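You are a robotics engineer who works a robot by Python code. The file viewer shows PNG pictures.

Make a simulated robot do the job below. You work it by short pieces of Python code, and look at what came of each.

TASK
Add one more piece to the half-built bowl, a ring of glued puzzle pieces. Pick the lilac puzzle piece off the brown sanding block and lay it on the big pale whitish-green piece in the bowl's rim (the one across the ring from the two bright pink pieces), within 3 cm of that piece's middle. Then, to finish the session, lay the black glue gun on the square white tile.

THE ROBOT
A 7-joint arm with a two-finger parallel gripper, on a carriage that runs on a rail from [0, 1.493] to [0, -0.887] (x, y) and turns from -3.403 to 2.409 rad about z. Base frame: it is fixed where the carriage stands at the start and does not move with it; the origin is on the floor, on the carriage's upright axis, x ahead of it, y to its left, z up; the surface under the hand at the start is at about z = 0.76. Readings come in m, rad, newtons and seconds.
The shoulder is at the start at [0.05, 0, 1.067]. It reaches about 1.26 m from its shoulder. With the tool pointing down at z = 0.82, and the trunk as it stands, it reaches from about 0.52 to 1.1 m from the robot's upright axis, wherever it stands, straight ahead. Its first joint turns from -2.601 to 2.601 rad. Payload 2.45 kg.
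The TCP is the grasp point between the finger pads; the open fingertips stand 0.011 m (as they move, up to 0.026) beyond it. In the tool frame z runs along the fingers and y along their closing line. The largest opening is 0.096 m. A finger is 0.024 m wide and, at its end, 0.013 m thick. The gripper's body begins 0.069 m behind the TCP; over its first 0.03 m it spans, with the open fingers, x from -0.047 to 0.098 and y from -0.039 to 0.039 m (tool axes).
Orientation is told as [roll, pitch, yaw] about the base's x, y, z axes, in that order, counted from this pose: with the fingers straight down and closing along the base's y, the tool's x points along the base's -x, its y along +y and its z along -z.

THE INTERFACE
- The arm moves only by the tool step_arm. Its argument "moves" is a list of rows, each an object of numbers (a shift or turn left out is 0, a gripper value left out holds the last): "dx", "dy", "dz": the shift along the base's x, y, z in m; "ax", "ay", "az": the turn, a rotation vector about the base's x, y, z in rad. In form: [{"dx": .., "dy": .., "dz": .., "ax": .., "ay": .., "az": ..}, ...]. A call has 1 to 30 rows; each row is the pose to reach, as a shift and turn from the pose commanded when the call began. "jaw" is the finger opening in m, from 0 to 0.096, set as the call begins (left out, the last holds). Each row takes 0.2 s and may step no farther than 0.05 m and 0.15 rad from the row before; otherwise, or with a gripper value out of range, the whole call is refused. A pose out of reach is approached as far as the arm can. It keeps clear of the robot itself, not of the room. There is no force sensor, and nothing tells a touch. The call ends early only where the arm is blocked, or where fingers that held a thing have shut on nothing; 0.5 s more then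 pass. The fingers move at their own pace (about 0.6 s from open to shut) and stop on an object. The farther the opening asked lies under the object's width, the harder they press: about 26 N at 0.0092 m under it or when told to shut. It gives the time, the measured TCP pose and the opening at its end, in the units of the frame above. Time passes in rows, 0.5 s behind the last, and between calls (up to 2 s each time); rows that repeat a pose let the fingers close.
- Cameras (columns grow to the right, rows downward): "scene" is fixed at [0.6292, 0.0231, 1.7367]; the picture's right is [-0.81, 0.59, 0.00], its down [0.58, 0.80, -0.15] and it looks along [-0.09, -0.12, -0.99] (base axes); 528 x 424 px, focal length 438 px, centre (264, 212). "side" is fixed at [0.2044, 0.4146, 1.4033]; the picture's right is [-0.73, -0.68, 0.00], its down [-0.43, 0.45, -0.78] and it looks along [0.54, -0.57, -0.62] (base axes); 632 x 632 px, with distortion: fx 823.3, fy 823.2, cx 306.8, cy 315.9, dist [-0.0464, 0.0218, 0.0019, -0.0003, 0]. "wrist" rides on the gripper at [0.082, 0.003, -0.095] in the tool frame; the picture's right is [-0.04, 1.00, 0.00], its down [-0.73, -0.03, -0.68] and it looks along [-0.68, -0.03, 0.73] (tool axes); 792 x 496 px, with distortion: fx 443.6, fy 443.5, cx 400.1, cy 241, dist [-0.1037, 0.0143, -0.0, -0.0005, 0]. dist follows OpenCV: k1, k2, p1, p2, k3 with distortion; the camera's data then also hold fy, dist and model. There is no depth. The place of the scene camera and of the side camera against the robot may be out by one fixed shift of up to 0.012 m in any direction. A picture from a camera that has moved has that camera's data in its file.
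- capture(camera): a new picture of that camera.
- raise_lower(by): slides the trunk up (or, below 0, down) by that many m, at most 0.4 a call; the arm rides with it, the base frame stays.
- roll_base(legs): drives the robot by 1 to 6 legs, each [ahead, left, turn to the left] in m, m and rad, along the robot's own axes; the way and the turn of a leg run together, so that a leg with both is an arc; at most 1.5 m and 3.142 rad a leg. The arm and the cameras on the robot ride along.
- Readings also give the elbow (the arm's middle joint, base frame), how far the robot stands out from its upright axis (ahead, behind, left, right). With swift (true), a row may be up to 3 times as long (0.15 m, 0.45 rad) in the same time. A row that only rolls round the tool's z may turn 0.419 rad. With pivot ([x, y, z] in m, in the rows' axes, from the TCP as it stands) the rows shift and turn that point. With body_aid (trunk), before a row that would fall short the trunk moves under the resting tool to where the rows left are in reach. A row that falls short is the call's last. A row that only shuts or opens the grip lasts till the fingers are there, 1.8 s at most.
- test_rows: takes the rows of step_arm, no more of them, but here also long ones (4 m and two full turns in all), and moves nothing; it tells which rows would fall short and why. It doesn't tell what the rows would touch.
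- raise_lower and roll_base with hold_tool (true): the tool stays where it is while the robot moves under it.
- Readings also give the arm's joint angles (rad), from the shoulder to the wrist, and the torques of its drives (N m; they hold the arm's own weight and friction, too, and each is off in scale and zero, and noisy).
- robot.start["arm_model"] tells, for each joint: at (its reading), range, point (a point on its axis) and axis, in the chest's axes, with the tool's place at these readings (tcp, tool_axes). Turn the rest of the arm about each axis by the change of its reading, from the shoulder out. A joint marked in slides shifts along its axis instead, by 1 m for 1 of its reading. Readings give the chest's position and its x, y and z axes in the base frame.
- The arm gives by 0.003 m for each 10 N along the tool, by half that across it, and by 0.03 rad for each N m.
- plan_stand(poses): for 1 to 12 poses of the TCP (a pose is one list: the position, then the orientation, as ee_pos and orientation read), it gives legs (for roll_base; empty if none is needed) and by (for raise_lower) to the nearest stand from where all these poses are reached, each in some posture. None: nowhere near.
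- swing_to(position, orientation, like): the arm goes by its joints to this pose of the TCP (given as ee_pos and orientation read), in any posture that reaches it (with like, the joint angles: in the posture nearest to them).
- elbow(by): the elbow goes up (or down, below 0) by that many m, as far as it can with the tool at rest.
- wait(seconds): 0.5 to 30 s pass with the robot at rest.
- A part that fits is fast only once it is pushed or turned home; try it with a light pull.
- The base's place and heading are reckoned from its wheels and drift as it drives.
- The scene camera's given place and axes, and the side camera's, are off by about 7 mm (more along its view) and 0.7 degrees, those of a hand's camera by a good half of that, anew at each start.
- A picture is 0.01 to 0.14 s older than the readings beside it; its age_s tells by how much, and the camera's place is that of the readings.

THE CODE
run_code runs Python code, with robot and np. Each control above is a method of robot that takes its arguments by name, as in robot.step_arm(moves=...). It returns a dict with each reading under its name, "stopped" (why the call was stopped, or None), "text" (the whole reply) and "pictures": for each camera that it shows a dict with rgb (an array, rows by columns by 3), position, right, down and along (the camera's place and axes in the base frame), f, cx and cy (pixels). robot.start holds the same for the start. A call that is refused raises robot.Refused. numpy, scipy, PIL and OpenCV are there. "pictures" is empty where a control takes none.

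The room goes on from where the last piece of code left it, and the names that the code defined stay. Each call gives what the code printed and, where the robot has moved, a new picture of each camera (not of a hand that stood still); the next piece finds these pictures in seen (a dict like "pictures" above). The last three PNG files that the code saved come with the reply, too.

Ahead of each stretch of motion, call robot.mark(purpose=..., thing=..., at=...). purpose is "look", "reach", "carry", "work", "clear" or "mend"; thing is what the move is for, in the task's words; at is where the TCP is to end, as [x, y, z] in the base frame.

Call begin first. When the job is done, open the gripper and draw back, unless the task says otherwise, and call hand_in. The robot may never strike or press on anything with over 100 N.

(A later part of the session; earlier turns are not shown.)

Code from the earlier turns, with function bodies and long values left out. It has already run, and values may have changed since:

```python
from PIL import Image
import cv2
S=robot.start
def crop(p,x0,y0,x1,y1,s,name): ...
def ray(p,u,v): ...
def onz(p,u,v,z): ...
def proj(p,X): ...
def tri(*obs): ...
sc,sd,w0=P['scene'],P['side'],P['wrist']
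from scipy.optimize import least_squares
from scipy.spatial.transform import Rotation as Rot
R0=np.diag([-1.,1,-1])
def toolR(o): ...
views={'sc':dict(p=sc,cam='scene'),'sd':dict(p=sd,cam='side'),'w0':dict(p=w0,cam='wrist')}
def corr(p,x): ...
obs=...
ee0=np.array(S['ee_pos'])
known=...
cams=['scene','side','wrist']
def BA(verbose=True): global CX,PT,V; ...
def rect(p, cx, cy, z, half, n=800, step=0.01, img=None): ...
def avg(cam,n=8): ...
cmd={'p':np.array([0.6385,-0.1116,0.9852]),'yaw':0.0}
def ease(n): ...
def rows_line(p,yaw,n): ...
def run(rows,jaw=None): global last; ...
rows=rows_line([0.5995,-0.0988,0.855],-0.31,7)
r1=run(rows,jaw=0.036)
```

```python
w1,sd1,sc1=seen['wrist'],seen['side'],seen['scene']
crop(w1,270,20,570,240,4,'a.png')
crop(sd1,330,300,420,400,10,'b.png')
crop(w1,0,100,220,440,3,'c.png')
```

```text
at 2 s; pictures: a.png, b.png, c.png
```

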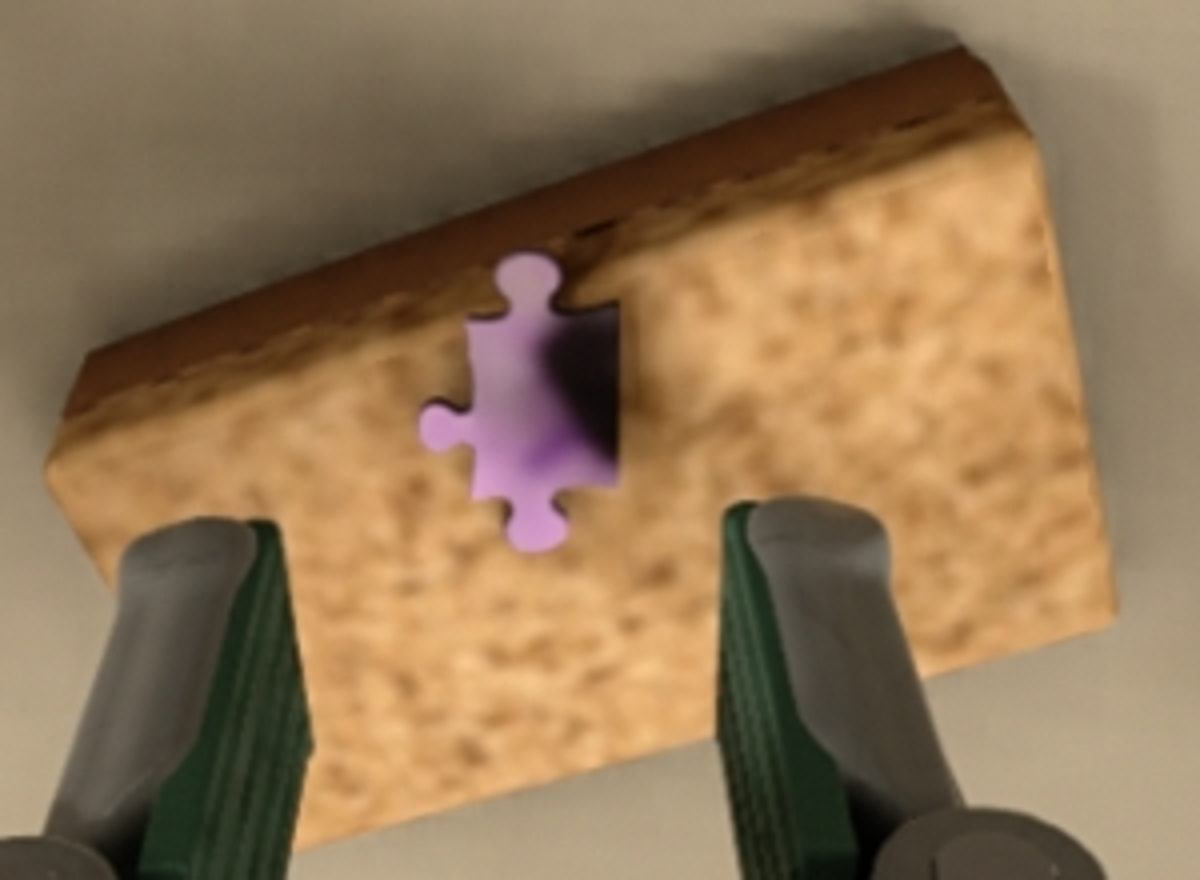

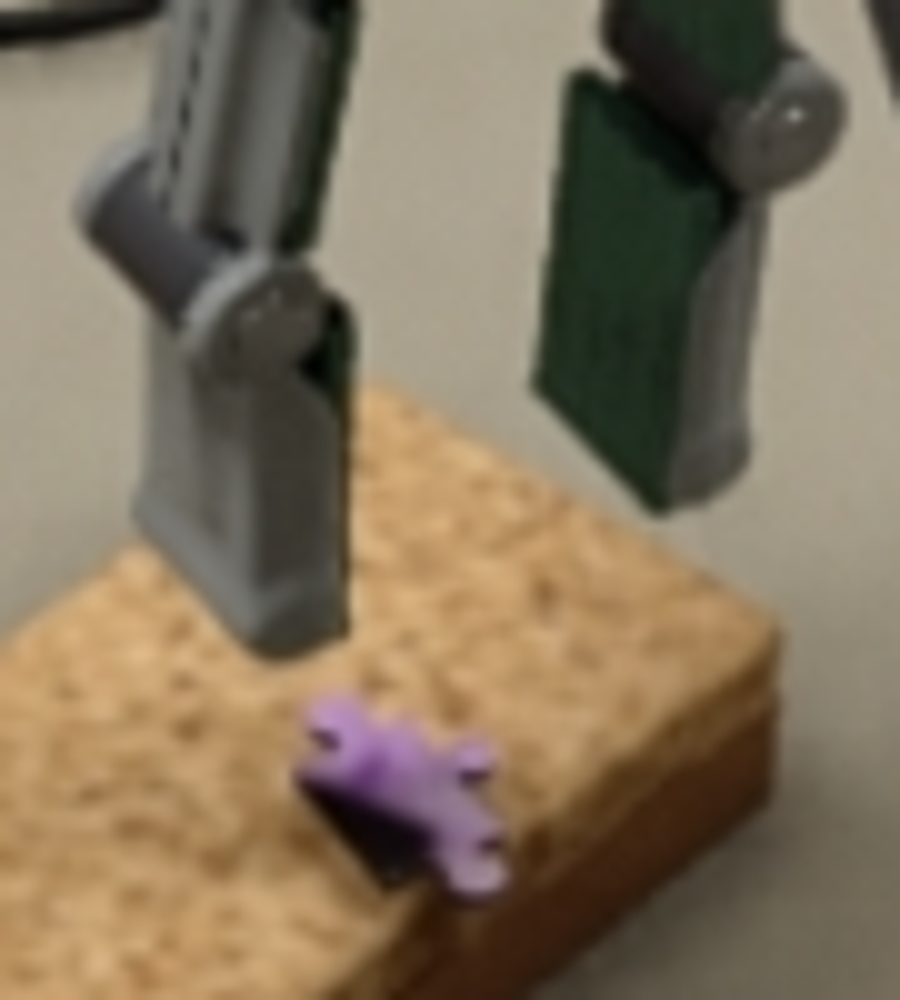

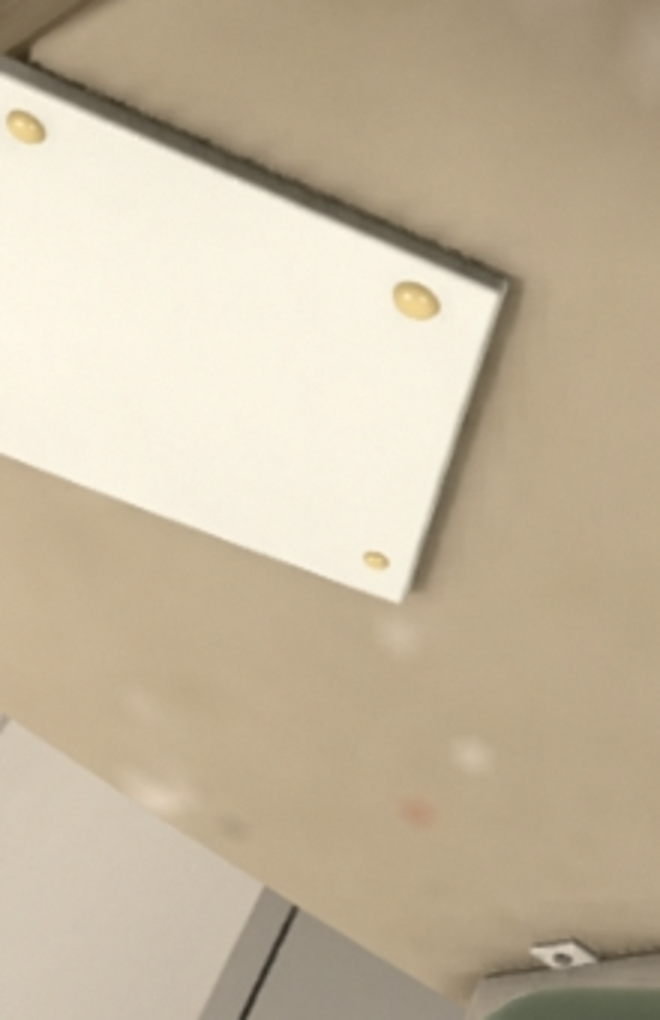

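```python
crop(w1,355,72,450,170,10,'a.png')
crop(w1,560,230,792,410,5,'b.png')
crop(w1,290,135,505,305,6,'c.png')
```

```text
at 2 s; pictures: a.png, b.png, c.png
```

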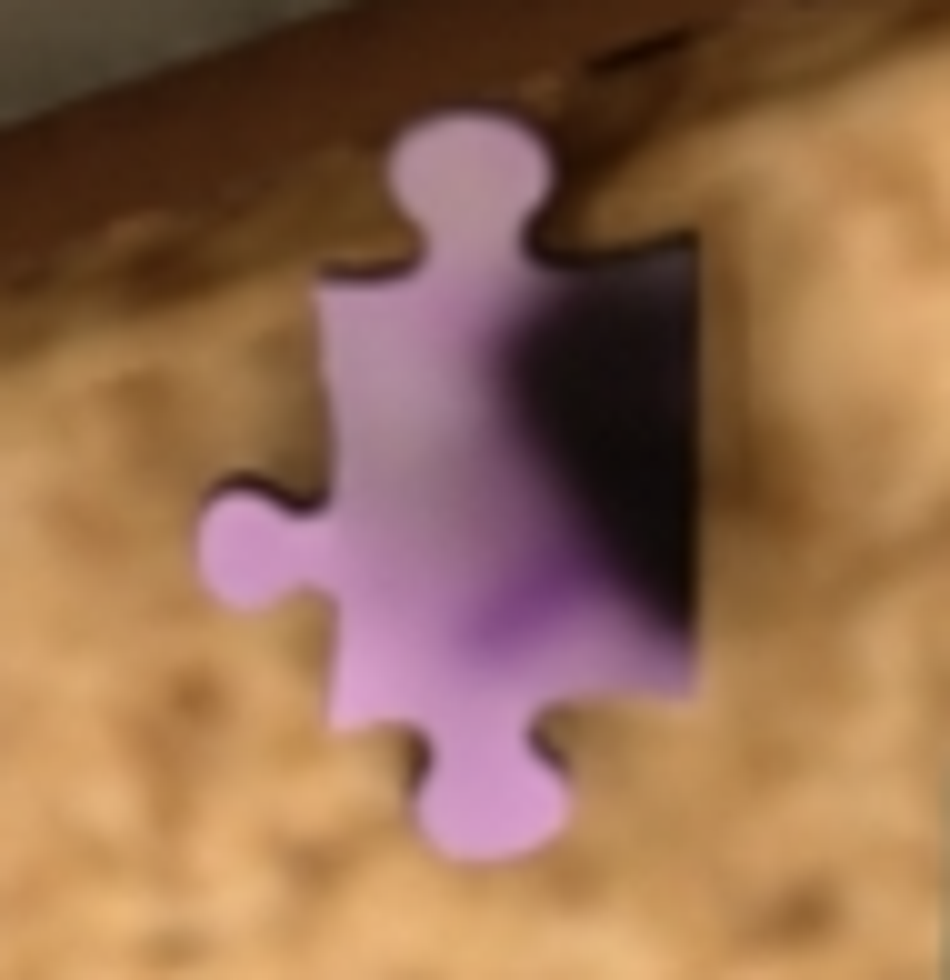

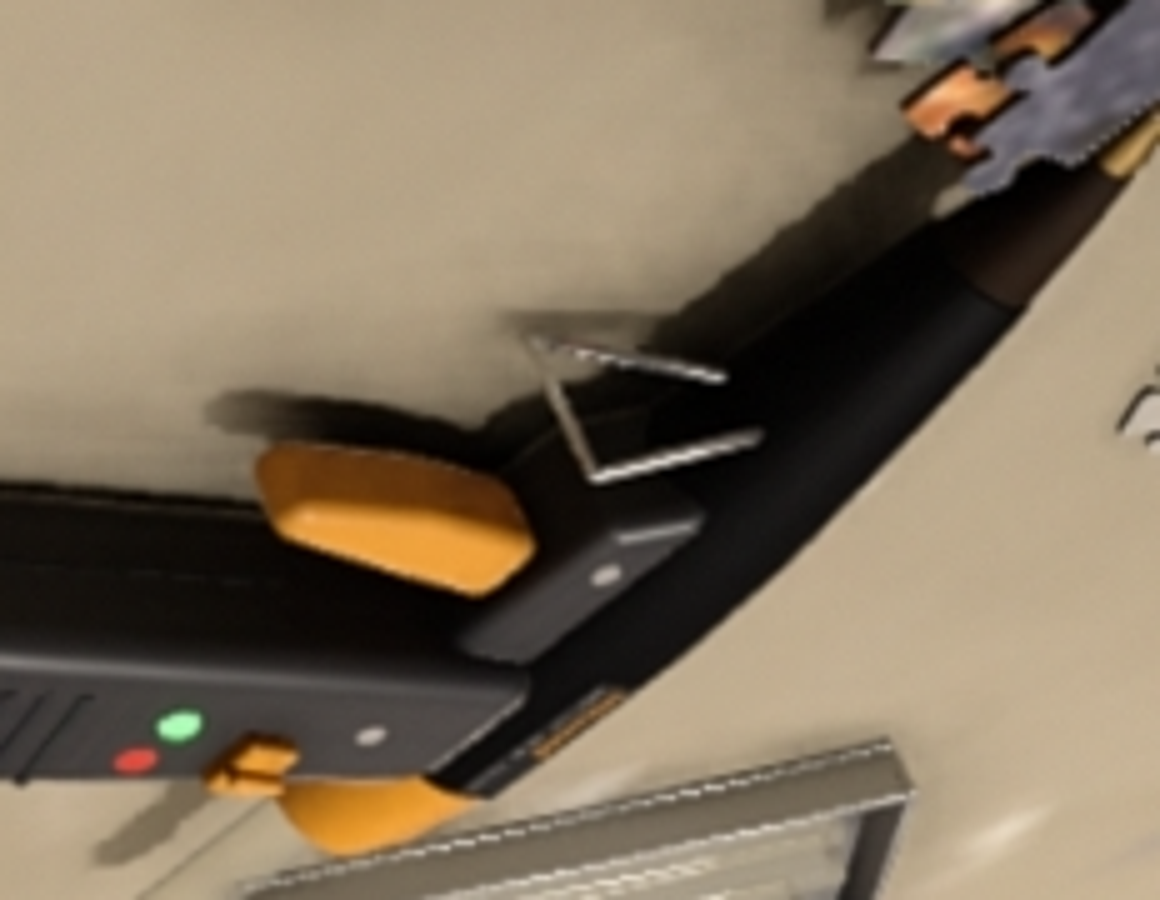

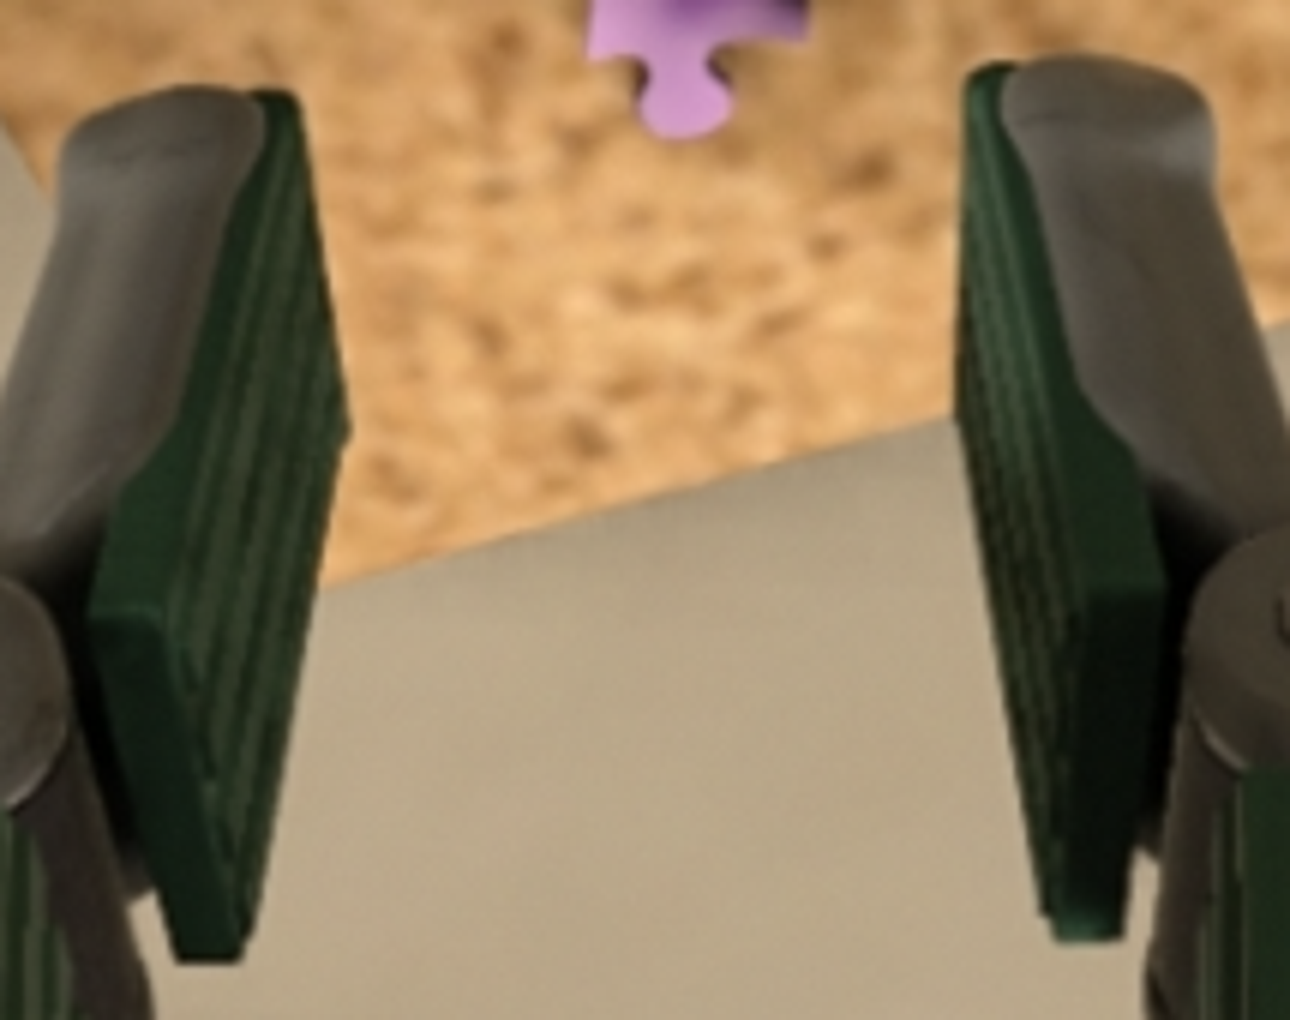

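```python
views['w1']=dict(p=w1,cam='wrist')
def add(n,v,uv): obs.setdefault(n,{})[v]=uv
add('gled','w1',(560+180/5,230+726/5));add('rled','w1',(560+136/5,230+761/5));add('scr2','w1',(560+371/5,230+736/5));add('scr3','w1',(560+606/5,230+575/5))
add('tileA','w1',(402/3,100+603/3));add('drop1','w1',(376/3,100+560/3));add('tab','w1',(563/3,100+957/3));add('redspot','w1',(418/3,100+811/3))
add('tileD','w1',(503/3,100+290/3));add('tileD','sd',(420+148/7,260+500/7))
add('drop4','w1',(416/3,100+300/3));add('drop4','sd',(420+227/7,260+464/7))
add('drop5','w1',(26/3,100+127/3));add('drop5','sd',(420+649/7,260+497/7));add('drop5','sc',(145+656/10,105+370/10))
add('blkA','w1',(270+1119/4,20+622/4))
add('kA','w1',(355+49.2,72+80.5));add('kA','sd',(350+295/22,360+245/22))
add('kB','w1',(355+47.0,72+17.0));add('kB','sd',(350+610/22,360+605/22));add('kB','sc',(210+465/12,195+338/12))
add('kC','w1',(355+24.7,72+55.0));add('kC','sd',(350+605/22,360+335/22))
add('fLn','w1',(290+298/6,135+92/6));add('fLn','sd',(330+65.7,300+51.8))
add('fLf','w1',(290+352/6,135+432/6));add('fLf','sd',(330+53.2,300+38.7))
add('fRn','w1',(290+966/6,135+66/6));add('fRn','sd',(330+35.0,300+63.5))
known_all=known
known=[]
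BA()
ee1=np.array(r1['ee_pos']);R1=toolR(r1['orientation'])
for n in['fLn','fLf','fRn','kA','kB','kC']: print(n,R1.T@(PT[n]-ee1))
for a,b in[((258,237),(285+581/6,120+430/6)),((240,181),(285+692/6,120+480/6))]:
    X,e=tri((V['w0'],*a),(V['sd'],*b));print(toolR(S['orientation']).T@(X-ee0),e)
```

```text
{'scene': array([ 0.0015,  0.003 ,  0.0054,  0.0029, -0.0025, -0.0011]), 'side': array([-0.0025,  0.0017,  0.0014, -0.0112, -0.0039, -0.0057]), 'wrist': array([-0.0004, -0.0012, -0.0062,  0.0013, -0.0022, -0.0009])} 8.07065547617798
gled [ 0.8384 -0.0317  0.7867] [0.0027 0.0025 0.0053] {'sc': 0.2, 'sd': 0.1, 'w0': 0.2, 'w1': 0.3}
rled [ 0.8474 -0.0386  0.7862] [0.0028 0.0025 0.0053] {'sc': 0.1, 'sd': 0.1, 'w0': 0.2, 'w1': 0.2}
scr1 [ 0.8215 -0.0783  0.7863] [0.0027 0.0026 0.0053] {'sc': 0.1, 'sd': 0.0, 'w0': 0.2}
scr2 [ 0.8542 -0.0033  0.7864] [0.0028 0.0025 0.0054] {'sc': 0.1, 'sd': 0.1, 'w0': 0.3, 'w1': 0.3}
scr3 [0.8306 0.0314 0.7815] [0.0027 0.0023 0.0054] {'sc': 0.2, 'sd': 0.1, 'w1': 0.2}
nozb [0.7743 0.0959 0.7734] [0.0025 0.0022 0.0055] {'sc': 0.7, 'sd': 0.1, 'w0': 0.8}
tileA [ 0.675  -0.3297  0.7605] [0.0028 0.0035 0.005 ] {'sc': 0.2, 'sd': 0.2, 'w0': 0.2, 'w1': 0.3}
tileB [ 0.5877 -0.397   0.7598] [0.003  0.0039 0.005 ] {'sc': 0.1, 'sd': 0.1}
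tileC [ 0.5214 -0.3093  0.7605] [0.0027 0.0035 0.0048] {'sc': 0.1, 'sd': 0.0}
drop1 [ 0.6601 -0.3231  0.7612] [0.0027 0.0034 0.0049] {'sc': 0.1, 'sd': 0.2, 'w0': 0.2, 'w1': 0.2}
drop2 [ 0.5373 -0.312   0.7619] [0.0027 0.0035 0.0048] {'sc': 0.0, 'sd': 0.0}
drop3 [ 0.5452 -0.3258  0.7609] [0.0027 0.0036 0.0049] {'sc': 0.0, 'sd': 0.0}
blkA [ 0.6498 -0.0435  0.7828] [0.0021 0.0022 0.0049] {'sc': 0.2, 'sd': 0.2, 'w0': 0.4, 'w1': 0.1}
blkB [ 0.5895 -0.0424  0.7827] [0.0022 0.0025 0.0049] {'sc': 0.4, 'sd': 0.2}
blkD [ 0.6495 -0.1517  0.7829] [0.0023 0.0027 0.0048] {'sd': 0.2, 'w0': 0.5}
redknob [0.6315 0.1089 0.7724] [0.0021 0.0021 0.0052] {'sc': 0.2, 'sd': 0.1, 'w0': 0.3}
yel [0.7364 0.156  0.7707] [0.0024 0.0021 0.0055] {'sc': 0.2, 'sd': 0.1, 'w0': 0.5}
yel2 [0.6819 0.0886 0.7706] [0.0022 0.0021 0.0052] {'sc': 0.6, 'sd': 0.2, 'w0': 0.3}
green [0.6472 0.1774 0.7722] [0.0023 0.0021 0.0054] {'sc': 0.7, 'sd': 0.2}
tab [ 0.8463 -0.4215  0.7583] [0.0045 0.0053 0.0059] {'sd': 0.2, 'w0': 0.7, 'w1': 0.1}
redspot [ 0.7585 -0.4066  0.7549] [0.0037 0.0048 0.0057] {'sd': 0.0, 'w0': 0.2, 'w1': 0.3}
tileD [ 0.6085 -0.2419  0.7609] [0.0041 0.0063 0.0076] {'w1': 0.2, 'sd': 0.1}
drop4 [ 0.6044 -0.2598  0.7607] [0.004  0.0066 0.0075] {'w1': 0.2, 'sd': 0.1}
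drop5 [ 0.5462 -0.3022  0.7614] [0.0026 0.0034 0.0047] {'w1': 0.2, 'sd': 0.1, 'sc': 0.1}
kA [ 0.6138 -0.1031  0.7859] [0.0024 0.0025 0.0049] {'w1': 0.3, 'sd': 0.2}
kB [ 0.5859 -0.0941  0.7862] [0.0022 0.0024 0.0048] {'w1': 0.4, 'sd': 0.3, 'sc': 0.2}
kC [ 0.5984 -0.1086  0.7862] [0.0023 0.0025 0.0049] {'w1': 0.2, 'sd': 0.2}
fLn [ 0.5821 -0.1148  0.8265] [0.0024 0.0026 0.0049] {'w1': 0.2, 'sd': 0.2}
fLf [ 0.6048 -0.1217  0.8269] [0.0026 0.0027 0.0049] {'w1': 0.3, 'sd': 0.2}
fRn [ 0.594  -0.0797  0.8254] [0.0023 0.0023 0.0048] {'w1': 0.3, 'sd': 0.2}
fLn [ 0.0111 -0.0204  0.0289]
fLf [-0.0126 -0.02    0.0285]
fRn [0.0105 0.0167 0.03  ]
kA [-0.0156  0.0005  0.0694]
kB [0.0138 0.0006 0.0692]
kC [-0.0026 -0.0094  0.0692]
[-0.0118 -0.0489  0.0129] [0.0004, 0.0004]
[ 0.0121 -0.0485  0.0125] [0.0006, 0.0006]
at 2 s; pictures: none, as the robot has not moved
```

```python
Rs=toolR(S['orientation'])
known=[('sd',ee0+Rs@[-0.0118,-0.048,0.011],(285+581/6,120+430/6),0.7),
('sd',ee0+Rs@[0.0118,-0.048,0.011],(285+692/6,120+480/6),0.7),
('w0',ee0+Rs@[-0.0118,-0.048,0.011],(258.5,237.5),2),('w0',ee0+Rs@[0.0118,-0.048,0.011],(240,180.5),2),
('w0',ee0+Rs@[-0.0118,0.048,0.011],(410+524/4,170+235/4),2),('w0',ee0+Rs@[0.0118,0.048,0.011],(554,169),2)]
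for n,X in[('fLn',[0.0118,-0.0181,0.026]),('fLf',[-0.0118,-0.0181,0.026]),('fRn',[0.0118,0.0181,0.026])]:
    known+=[('w1',ee1+R1@X,obs[n]['w1'],2),('sd',ee1+R1@X,obs[n]['sd'],0.8)]
known+=[('w1',ee1+R1@[-0.0118,0.0181,0.026],(290+951/6,135+410/6),2)]
BA()
for n in['fLn','fLf','fRn','kA','kB','kC']: print(n,R1.T@(PT[n]-ee1))
def sweep(pa,pb,cx,cy,half,zs,n=120,blur=3):
    out=[]
    for z in zs:
        a,b=[cv2.cvtColor(rect(p,cx,cy,z,half,n,0),cv2.COLOR_RGB2GRAY).astype(float) for p in(pa,pb)]
        a,b=[cv2.GaussianBlur(i,(0,0),blur)-cv2.GaussianBlur(i,(0,0),blur*5) for i in(a,b)]
        out.append(np.corrcoef(a.ravel(),b.ravel())[0,1])
    i=int(np.argmax(out));return round(float(zs[i]),4),round(out[i],2)
zs=np.arange(0.778,0.795,0.0002)
for c in[(0.607,-0.065),(0.635,-0.095),(0.606,-0.13),(0.63,-0.11),(0.6,-0.098)]:
    print(c,sweep(V['w1'],V['sd'],*c,0.011,zs))
Image.fromarray(np.hstack([rect(V['w1'],0.603,-0.1,PT['kC'][2],0.03,700),rect(V['sd'],0.603,-0.1,PT['kC'][2],0.03,700)])).save('a.png')
for n,uv in[('flat near',(355+69.8,72+25.0)),('flat far',(355+69.7,72+69.7)),('knob tip',(355+19.7,72+55))]:
    X=onz(V['w1'],*uv,PT['kC'][2]);print(n,X,R1.T@(X-ee1))
```

```text
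{'scene': array([ 0.0016,  0.0032,  0.0036,  0.0023, -0.0023, -0.001 ]), 'side': array([-0.0033,  0.0003, -0.0001, -0.0114, -0.0041, -0.0057]), 'wrist': array([ 0.0007, -0.0004, -0.0073, -0.0004, -0.0025, -0.0008])} 12.942895676596141
gled [ 0.8388 -0.0307  0.7885] [0.0015 0.0012 0.0014] {'sc': 0.2, 'sd': 0.2, 'w0': 0.2, 'w1': 0.3}
rled [ 0.8478 -0.0376  0.7881] [0.0016 0.0012 0.0014] {'sc': 0.1, 'sd': 0.1, 'w0': 0.2, 'w1': 0.3}
scr1 [ 0.8218 -0.0773  0.7882] [0.0015 0.0012 0.0016] {'sc': 0.1, 'sd': 0.0, 'w0': 0.3}
scr2 [ 0.8546 -0.0023  0.7883] [0.0016 0.0012 0.0015] {'sc': 0.1, 'sd': 0.1, 'w0': 0.3, 'w1': 0.3}
scr3 [0.831  0.0323 0.7833] [0.0016 0.0011 0.0015] {'sc': 0.1, 'sd': 0.1, 'w1': 0.1}
nozb [0.7747 0.0969 0.7752] [0.0017 0.0011 0.0018] {'sc': 0.7, 'sd': 0.1, 'w0': 0.8}
tileA [ 0.6753 -0.3285  0.7625] [0.0014 0.0017 0.0017] {'sc': 0.2, 'sd': 0.2, 'w0': 0.2, 'w1': 0.3}
tileB [ 0.5881 -0.3958  0.7618] [0.0016 0.0023 0.0022] {'sc': 0.1, 'sd': 0.1}
tileC [ 0.5218 -0.3081  0.7625] [0.0013 0.002  0.002 ] {'sc': 0.0, 'sd': 0.0}
drop1 [ 0.6605 -0.3219  0.7632] [0.0013 0.0016 0.0016] {'sc': 0.1, 'sd': 0.1, 'w0': 0.1, 'w1': 0.2}
drop2 [ 0.5376 -0.3108  0.7638] [0.0013 0.002  0.002 ] {'sc': 0.0, 'sd': 0.0}
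drop3 [ 0.5455 -0.3246  0.7629] [0.0013 0.002  0.002 ] {'sc': 0.1, 'sd': 0.0}
blkA [ 0.6502 -0.0426  0.7847] [0.0009 0.0006 0.0012] {'sc': 0.3, 'sd': 0.2, 'w0': 0.4, 'w1': 0.2}
blkB [ 0.5898 -0.0415  0.7846] [0.001  0.0012 0.0018] {'sc': 0.4, 'sd': 0.2}
blkD [ 0.6498 -0.1505  0.7849] [0.0011 0.0011 0.0015] {'sd': 0.2, 'w0': 0.4}
redknob [0.6319 0.1097 0.7742] [0.0012 0.0008 0.0017] {'sc': 0.2, 'sd': 0.1, 'w0': 0.2}
yel [0.7368 0.1569 0.7724] [0.0016 0.001  0.0018] {'sc': 0.2, 'sd': 0.1, 'w0': 0.5}
yel2 [0.6823 0.0895 0.7724] [0.0013 0.0009 0.0017] {'sc': 0.6, 'sd': 0.3, 'w0': 0.3}
green [0.6476 0.1784 0.774 ] [0.0016 0.0011 0.0022] {'sc': 0.7, 'sd': 0.2}
tab [ 0.8463 -0.42    0.7606] [0.0033 0.0039 0.003 ] {'sd': 0.2, 'w0': 0.7, 'w1': 0.1}
redspot [ 0.7586 -0.4051  0.7571] [0.0025 0.0034 0.0027] {'sd': 0.0, 'w0': 0.3, 'w1': 0.3}
tileD [ 0.6086 -0.2404  0.7632] [0.0034 0.0059 0.0062] {'w1': 0.3, 'sd': 0.2}
drop4 [ 0.6048 -0.2586  0.7626] [0.0032 0.0061 0.006 ] {'w1': 0.1, 'sd': 0.1}
drop5 [ 0.5467 -0.3012  0.7631] [0.0011 0.0018 0.0017] {'w1': 0.2, 'sd': 0.1, 'sc': 0.1}
kA [ 0.6141 -0.1021  0.7879] [0.0011 0.0008 0.0017] {'w1': 0.4, 'sd': 0.2}
kB [ 0.5862 -0.093   0.7882] [0.0008 0.0007 0.0015] {'w1': 0.5, 'sd': 0.3, 'sc': 0.2}
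kC [ 0.5987 -0.1074  0.7883] [0.001  0.0009 0.0017] {'w1': 0.3, 'sd': 0.2}
fLn [ 0.5823 -0.1136  0.8287] [0.001  0.0009 0.0017] {'w1': 0.1, 'sd': 0.1}
fLf [ 0.6049 -0.1205  0.829 ] [0.0012 0.0011 0.0018] {'w1': 0.1, 'sd': 0.1}
fRn [ 0.5942 -0.0786  0.8273] [0.0009 0.0006 0.0014] {'w1': 0.4, 'sd': 0.3}
sd [ 0.0026 -0.2742]
sd [-0.1928 -0.2014]
w0 [-1.4292 -0.9655]
w0 [-2.446  -0.5088]
w0 [-1.7279 -0.8441]
w0 [-1.868   0.0731]
w1 [ 2.6093 -0.1426]
sd [-0.6281 -0.0408]
w1 [ 1.7409 -0.5646]
sd [-0.3653  0.1328]
w1 [1.7809 0.5579]
sd [ 0.6419 -0.5   ]
w1 [1.7791 0.1805]
fLn [ 0.0114 -0.0191  0.0267]
fLf [-0.0123 -0.0188  0.0264]
fRn [0.0106 0.0178 0.0281]
kA [-0.0156  0.0016  0.0675]
kB [0.0137 0.0017 0.0673]
kC [-0.0025 -0.0083  0.0671]
(0.607, -0.065) (0.7852, np.float64(0.96))
(0.635, -0.095) (0.7846, np.float64(0.55))
(0.606, -0.13) (0.7882, np.float64(0.35))
(0.63, -0.11) (0.785, np.float64(0.97))
(0.6, -0.098) (0.7872, np.float64(0.86))
flat near [ 0.5922 -0.0856  0.7883] [0.0103 0.0106 0.0672]
flat far [ 0.6116 -0.0919  0.7883] [-0.0101  0.0105  0.0671]
knob tip [ 0.5978 -0.1094  0.7883] [-0.0023 -0.0104  0.0671]
at 2 s; pictures: a.png
```

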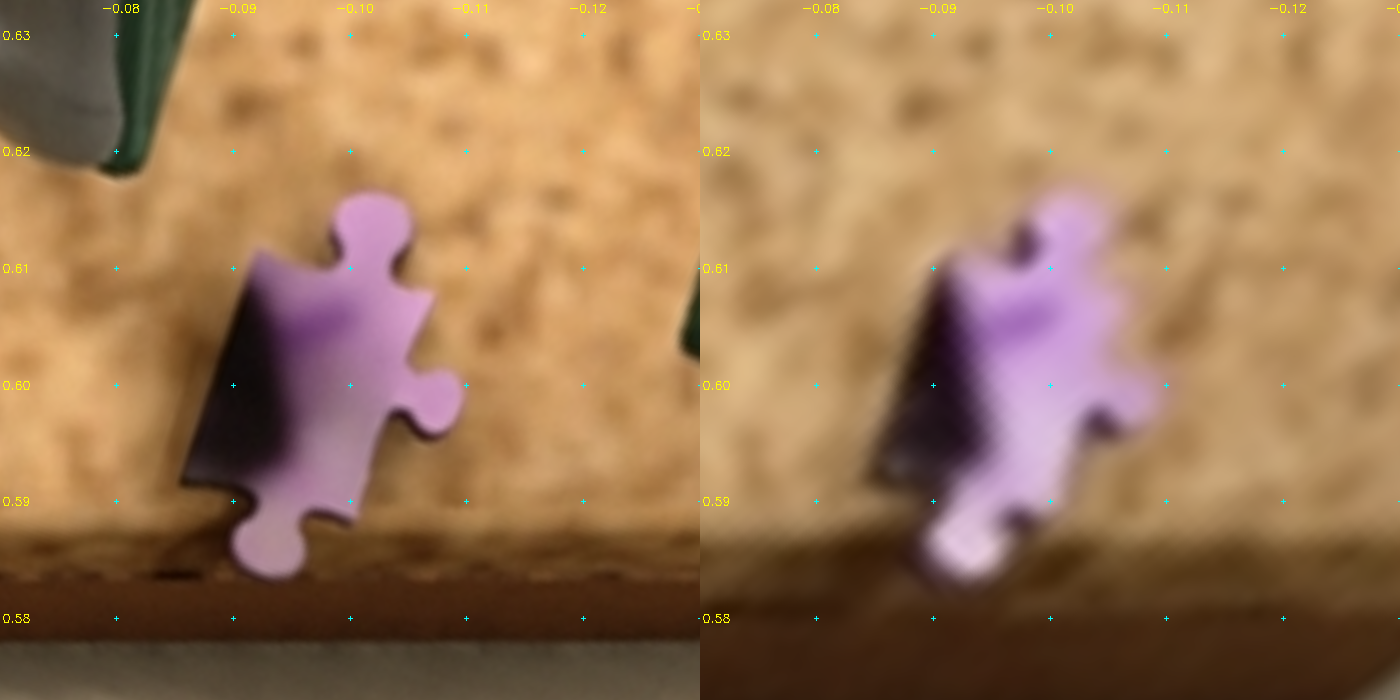

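```python
robot.mark(purpose='reach',thing='lilac puzzle piece',at=[0.6003,-0.099,0.8118])
r2=run(rows_line([0.6003,-0.099,0.8118],-0.31,5))
w2,sd2=r2['pictures'].get('wrist'),r2['pictures'].get('side')
print(r2['pictures'].keys())
```

```text
t: 3.4
ee_pos: [0.5993, -0.0994, 0.8156]
orientation: [-0.001, 0.0, -0.306]
width: 0.0364
joint angles: [0.178, 1.508, 0.038, 0.063, 0.0, -1.51, 0.129]
joint torques: [2.99, 14.06, 0.01, -1.8, 0.14, 0.02, 0.42]
elbow: [0.5008, -0.0832, 1.0361]
joints allow a turn about the tool's z of: [2.793, -3.142]
trunk travel left (down, up): [-0.572, 0.138]
robot x, y, heading: [-0.0007, -0.0007, 0.002]
stands out: [0.649, 0.267, 1.703, 1.097]
chest position: [-0.0013, -0.0011, 1.0677]
chest axes: [[1.0, 0.0, 0.0006], [0.0, 1.0, -0.0001], [-0.0006, 0.0001, 1.0]]
stopped None cmd {'p': array([ 0.6003, -0.099 ,  0.8118]), 'yaw': -0.31}
dict_keys([])
at 3 s; pictures: scene, wrist, side
```

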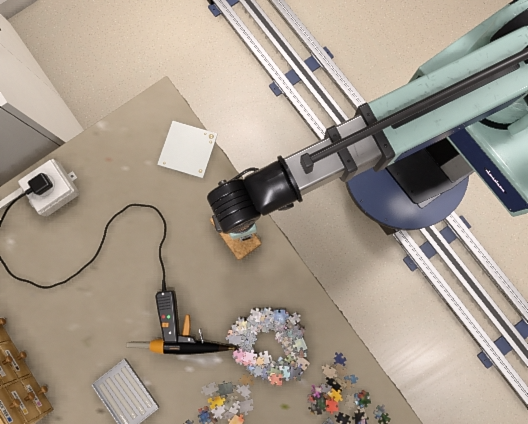

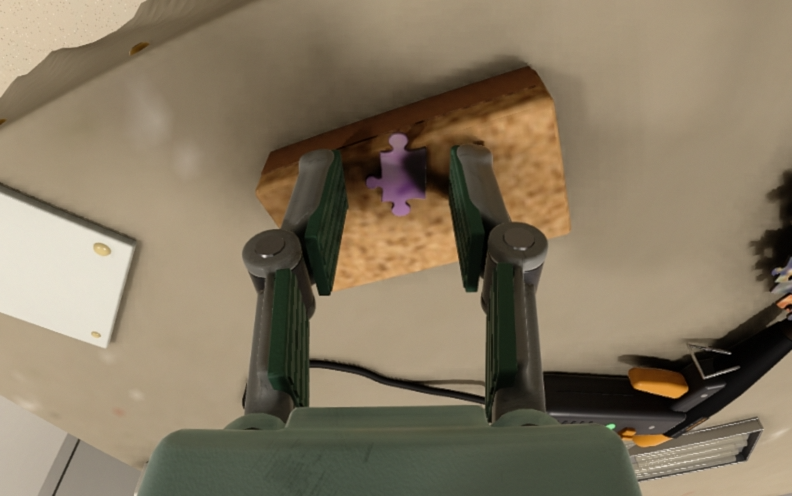

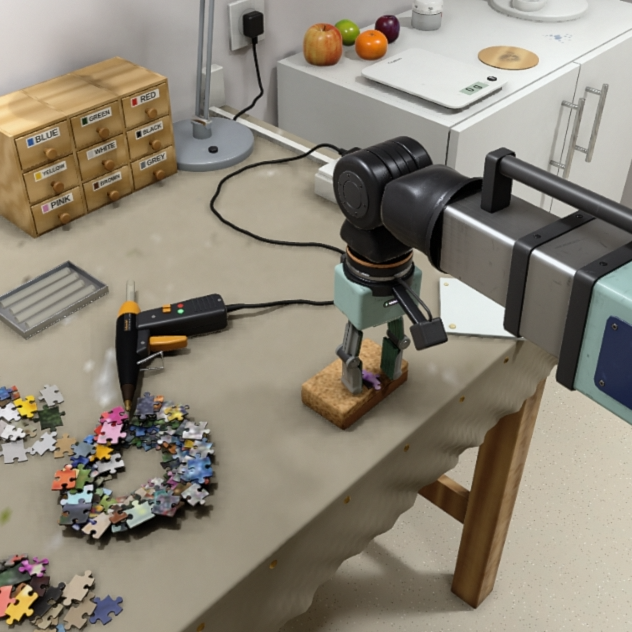

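```python
w2,sd2=seen['wrist'],seen['side']
c=robot.capture(camera='wrist');print(c['text'])
print(w1['position'],w2['position'],c['pictures']['wrist']['position'])
crop(w2,290,115,505,245,6,'a.png')
crop(sd2,330,330,420,420,10,'b.png')
W2=corr(w2,CX['wrist'])
for cc in[(0.603,-0.055),(0.63,-0.11),(0.6,-0.098)]:
    print(cc,sweep(W2,V['sd'],*cc,0.009,zs),sweep(W2,V['w1'],*cc,0.009,np.arange(0.77,0.80,0.0004)))
Image.fromarray(np.hstack([rect(V['w1'],0.603,-0.1,0.7875,0.03,700),rect(W2,0.603,-0.1,0.7875,0.03,700)])).save('c.png')
```

```text
taken
[ 0.5217 -0.0705  0.9509] [ 0.5223 -0.0705  0.9115] [ 0.5223 -0.0705  0.9115]
(0.603, -0.055) (0.7844, np.float64(0.86)) (0.7888, np.float64(0.7))
(0.63, -0.11) (0.784, np.float64(0.52)) (0.7912, np.float64(0.85))
(0.6, -0.098) (0.7856, np.float64(0.73)) (0.7964, np.float64(0.75))
at 3 s; pictures: a.png, b.png, c.png
```

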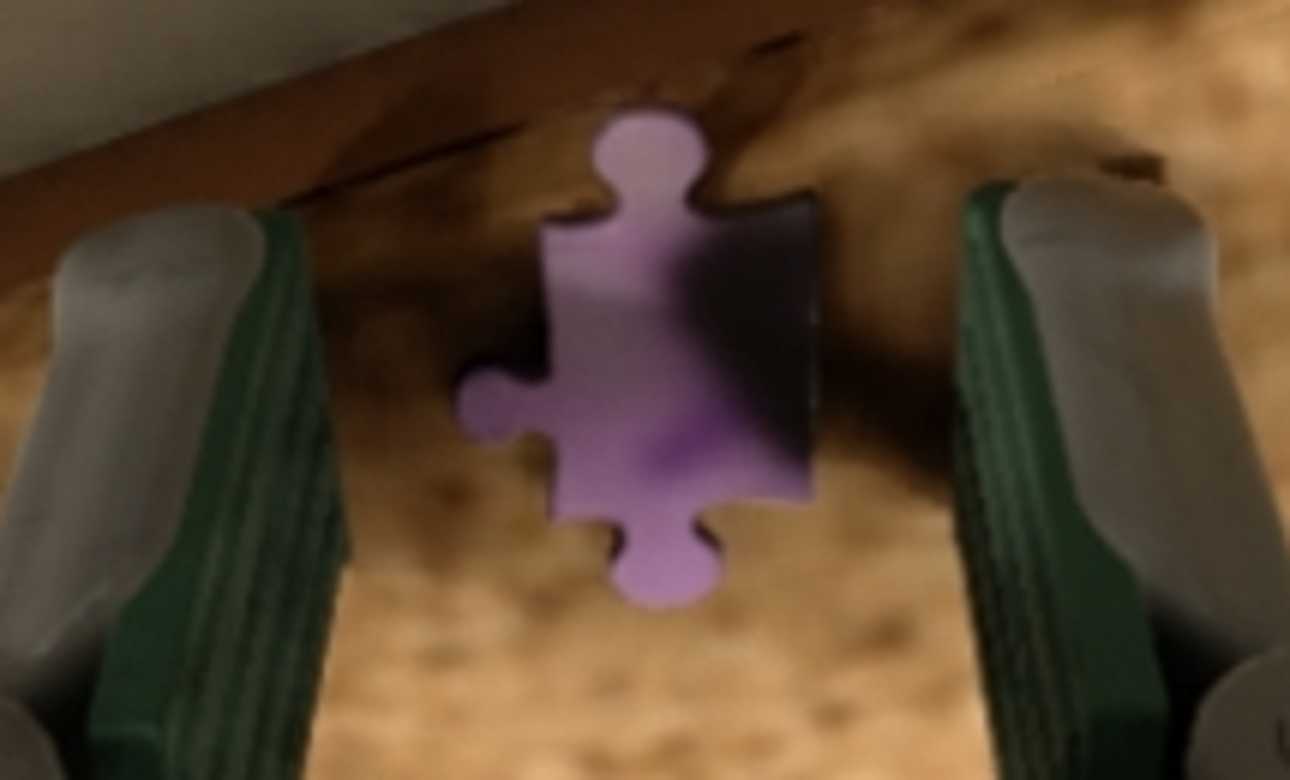

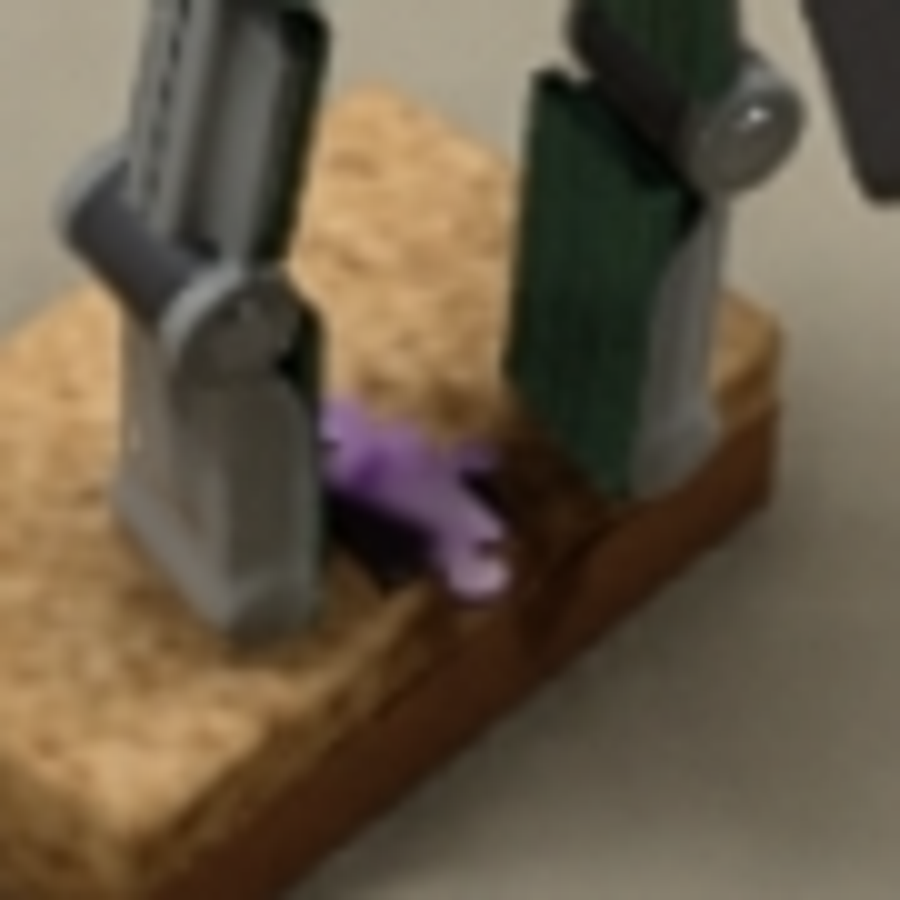

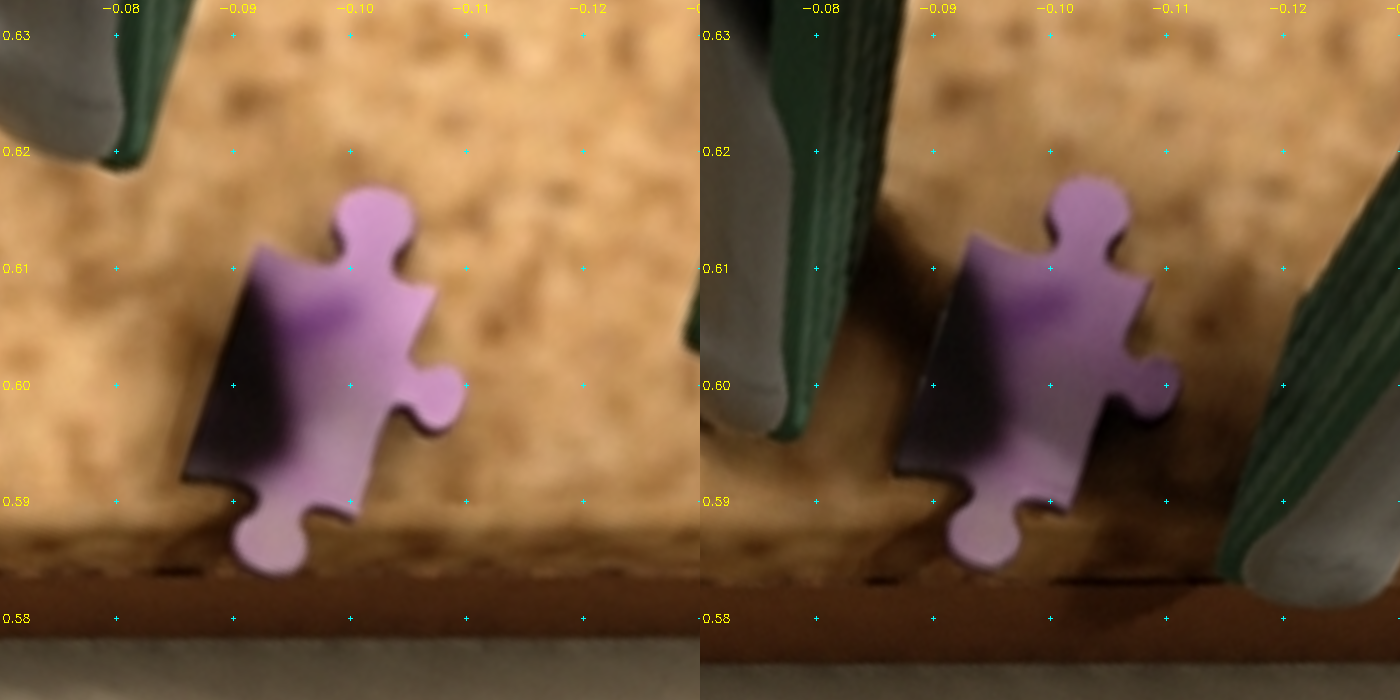

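```python
def shift(a,b,box,box2=None):
    box2=box2 or box
    A=cv2.cvtColor(np.asarray(a['rgb']).astype(np.uint8),cv2.COLOR_RGB2GRAY).astype(np.float32)[box[1]:box[3],box[0]:box[2]]
    B=cv2.cvtColor(np.asarray(b['rgb']).astype(np.uint8),cv2.COLOR_RGB2GRAY).astype(np.float32)
    M=np.array([[1,0,box2[0]],[0,1,box2[1]]],np.float32)
    cc,M=cv2.findTransformECC(A,B,M,cv2.MOTION_TRANSLATION,(3,200,1e-6),None,1)
    return np.array([M[0,2]-box[0],M[1,2]-box[1]]),round(cc,3)
print('block',shift(sd1,sd2,(295,380,335,425)),shift(sd1,sd2,(330,405,370,435)),'gun',shift(sd1,sd2,(110,280,230,370)))
print('fingers',shift(w1,w2,(255,235,300,275)),shift(w1,w2,(495,228,540,270)),'body',shift(w1,w2,(290,412,490,440)))
d,cc=shift(sd1,sd2,(404,307,414,318),(400,337));print('knuckle',d,cc)
K1=ee1+R1@[0.013,-0.028,-0.021]
for dz in(0.038,0.040,0.042,0.044): print(dz,proj(V['sd'],K1)[0],proj(V['sd'],K1+[0.0005,-0.0003,-dz])[0]-proj(V['sd'],K1)[0])
ee2=np.array(r2['ee_pos']);R2=toolR(r2['orientation'])
s2=avg('side',6)
im=np.array(Image.fromarray(s2['rgb']).crop((335,355,410,405)).resize((1200,800),Image.BICUBIC))
im=(255*(im/255.)**0.6).astype(np.uint8)
for sx in(-1,1):
  for sy in(-1,1):
    X=ee2+R2@[0.0118*sx,0.0182*sy,0.026]
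    for col,Y in(((255,0,0),X),((0,0,255),np.r_[X[:2],0.785])):
        u=(proj(V['sd'],Y)[0]-[335,355])*16;cv2.circle(im,(int(u[0]),int(u[1])),4,col,-1)
Image.fromarray(im).save('a.png')
w2a=avg('wrist',6)
im=np.array(Image.fromarray(w2a['rgb']).crop((290,115,505,245)).resize((1290,780),Image.BICUBIC))
Image.fromarray((255*(im/255.)**0.6).astype(np.uint8)).save('b.png')
```

```text
block (array([-0.0331,  0.0601], dtype=float32), 0.993) (array([0.0214, 0.0294], dtype=float32), 0.999) gun (array([ 0.0024, -0.0002], dtype=float32), 1.0)
fingers (array([-0.1444,  0.0359], dtype=float32), 0.989) (array([0.2165, 0.0786], dtype=float32), 0.995) body (array([0.078 , 0.0469], dtype=float32), 0.942)
knuckle [-3.995  30.3911] 0.961
0.038 [407.0058 314.6386] [-3.0644 27.8932]
0.04 [407.0058 314.6386] [-3.2108 29.3361]
0.042 [407.0058 314.6386] [-3.3568 30.7748]
0.044 [407.0058 314.6386] [-3.5024 32.2093]
at 3 s; pictures: a.png, b.png
```

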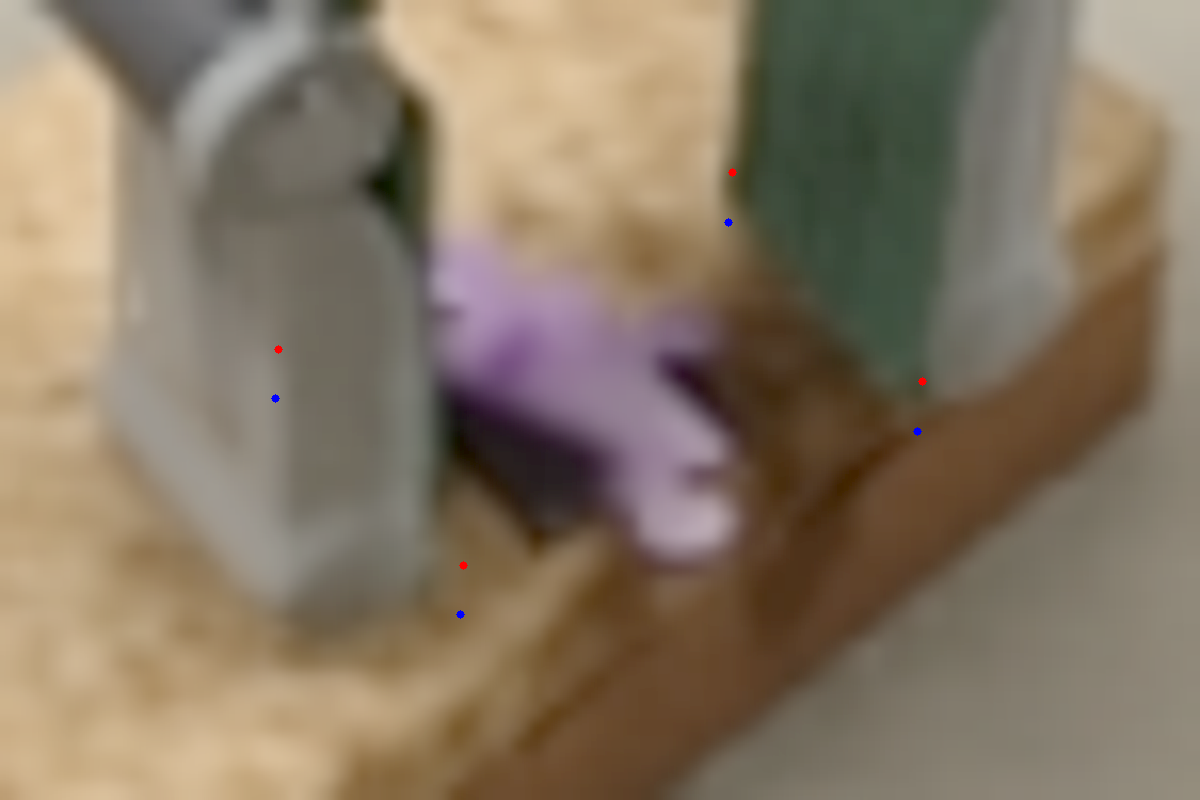

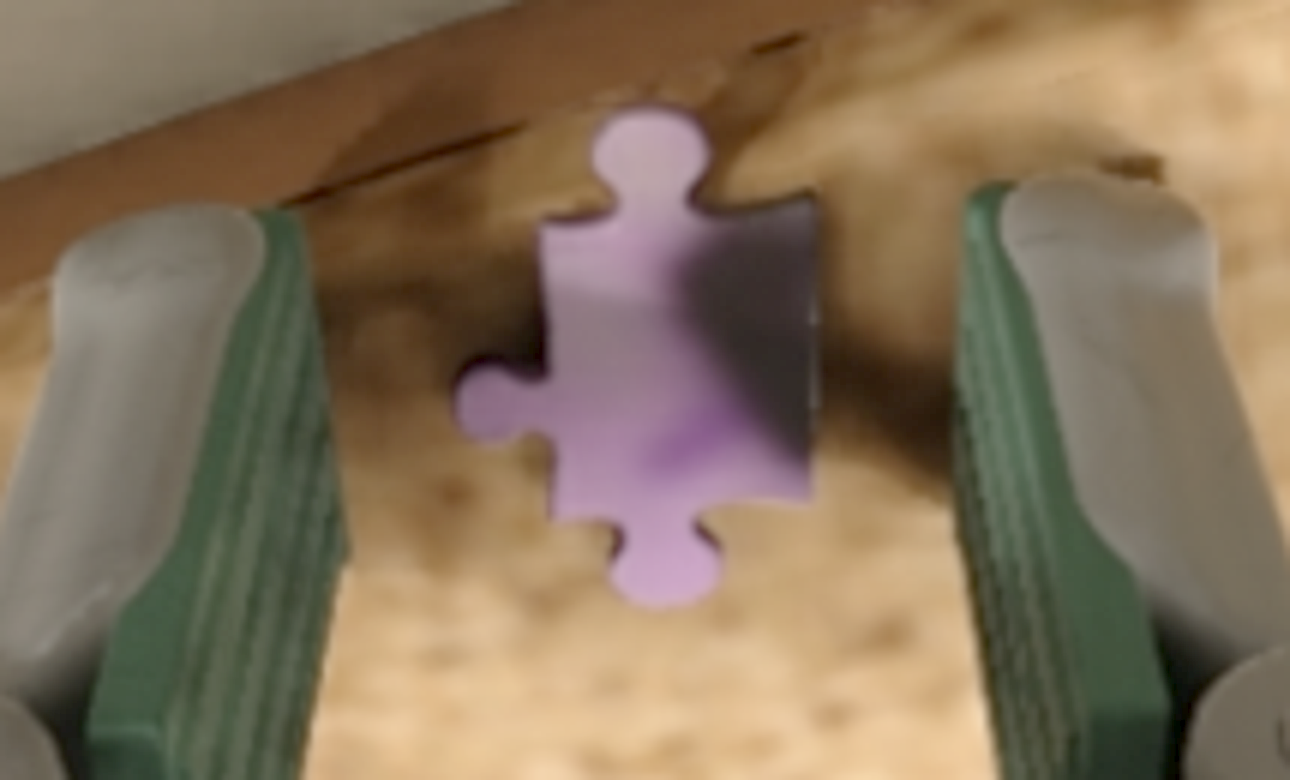

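```python
robot.mark(purpose='reach',thing='lilac puzzle piece',at=[0.6003,-0.099,0.8134])
r3=run([dict(dz=0.0016)]*3,jaw=0.016)
```

```text
t: 4.2
ee_pos: [0.6015, -0.0989, 0.8188]
orientation: [0.004, 0.001, -0.307]
width: 0.0178
joint angles: [0.178, 1.511, 0.038, 0.063, 0.003, -1.511, 0.129]
joint torques: [2.9, 14.24, 0.14, -1.69, 0.04, 0.05, 0.41]
elbow: [0.5049, -0.0788, 1.04]
joints allow a turn about the tool's z of: [2.793, -3.142]
trunk travel left (down, up): [-0.572, 0.138]
robot x, y, heading: [-0.0007, -0.0007, 0.002]
stands out: [0.65, 0.267, 1.703, 1.097]
chest position: [-0.0012, -0.0011, 1.0674]
chest axes: [[1.0, 0.0, 0.0005], [0.0, 1.0, -0.0001], [-0.0005, 0.0001, 1.0]]
stopped None cmd {'p': array([ 0.6003, -0.099 ,  0.8134]), 'yaw': -0.31}
at 4 s; pictures: scene, wrist, side
```

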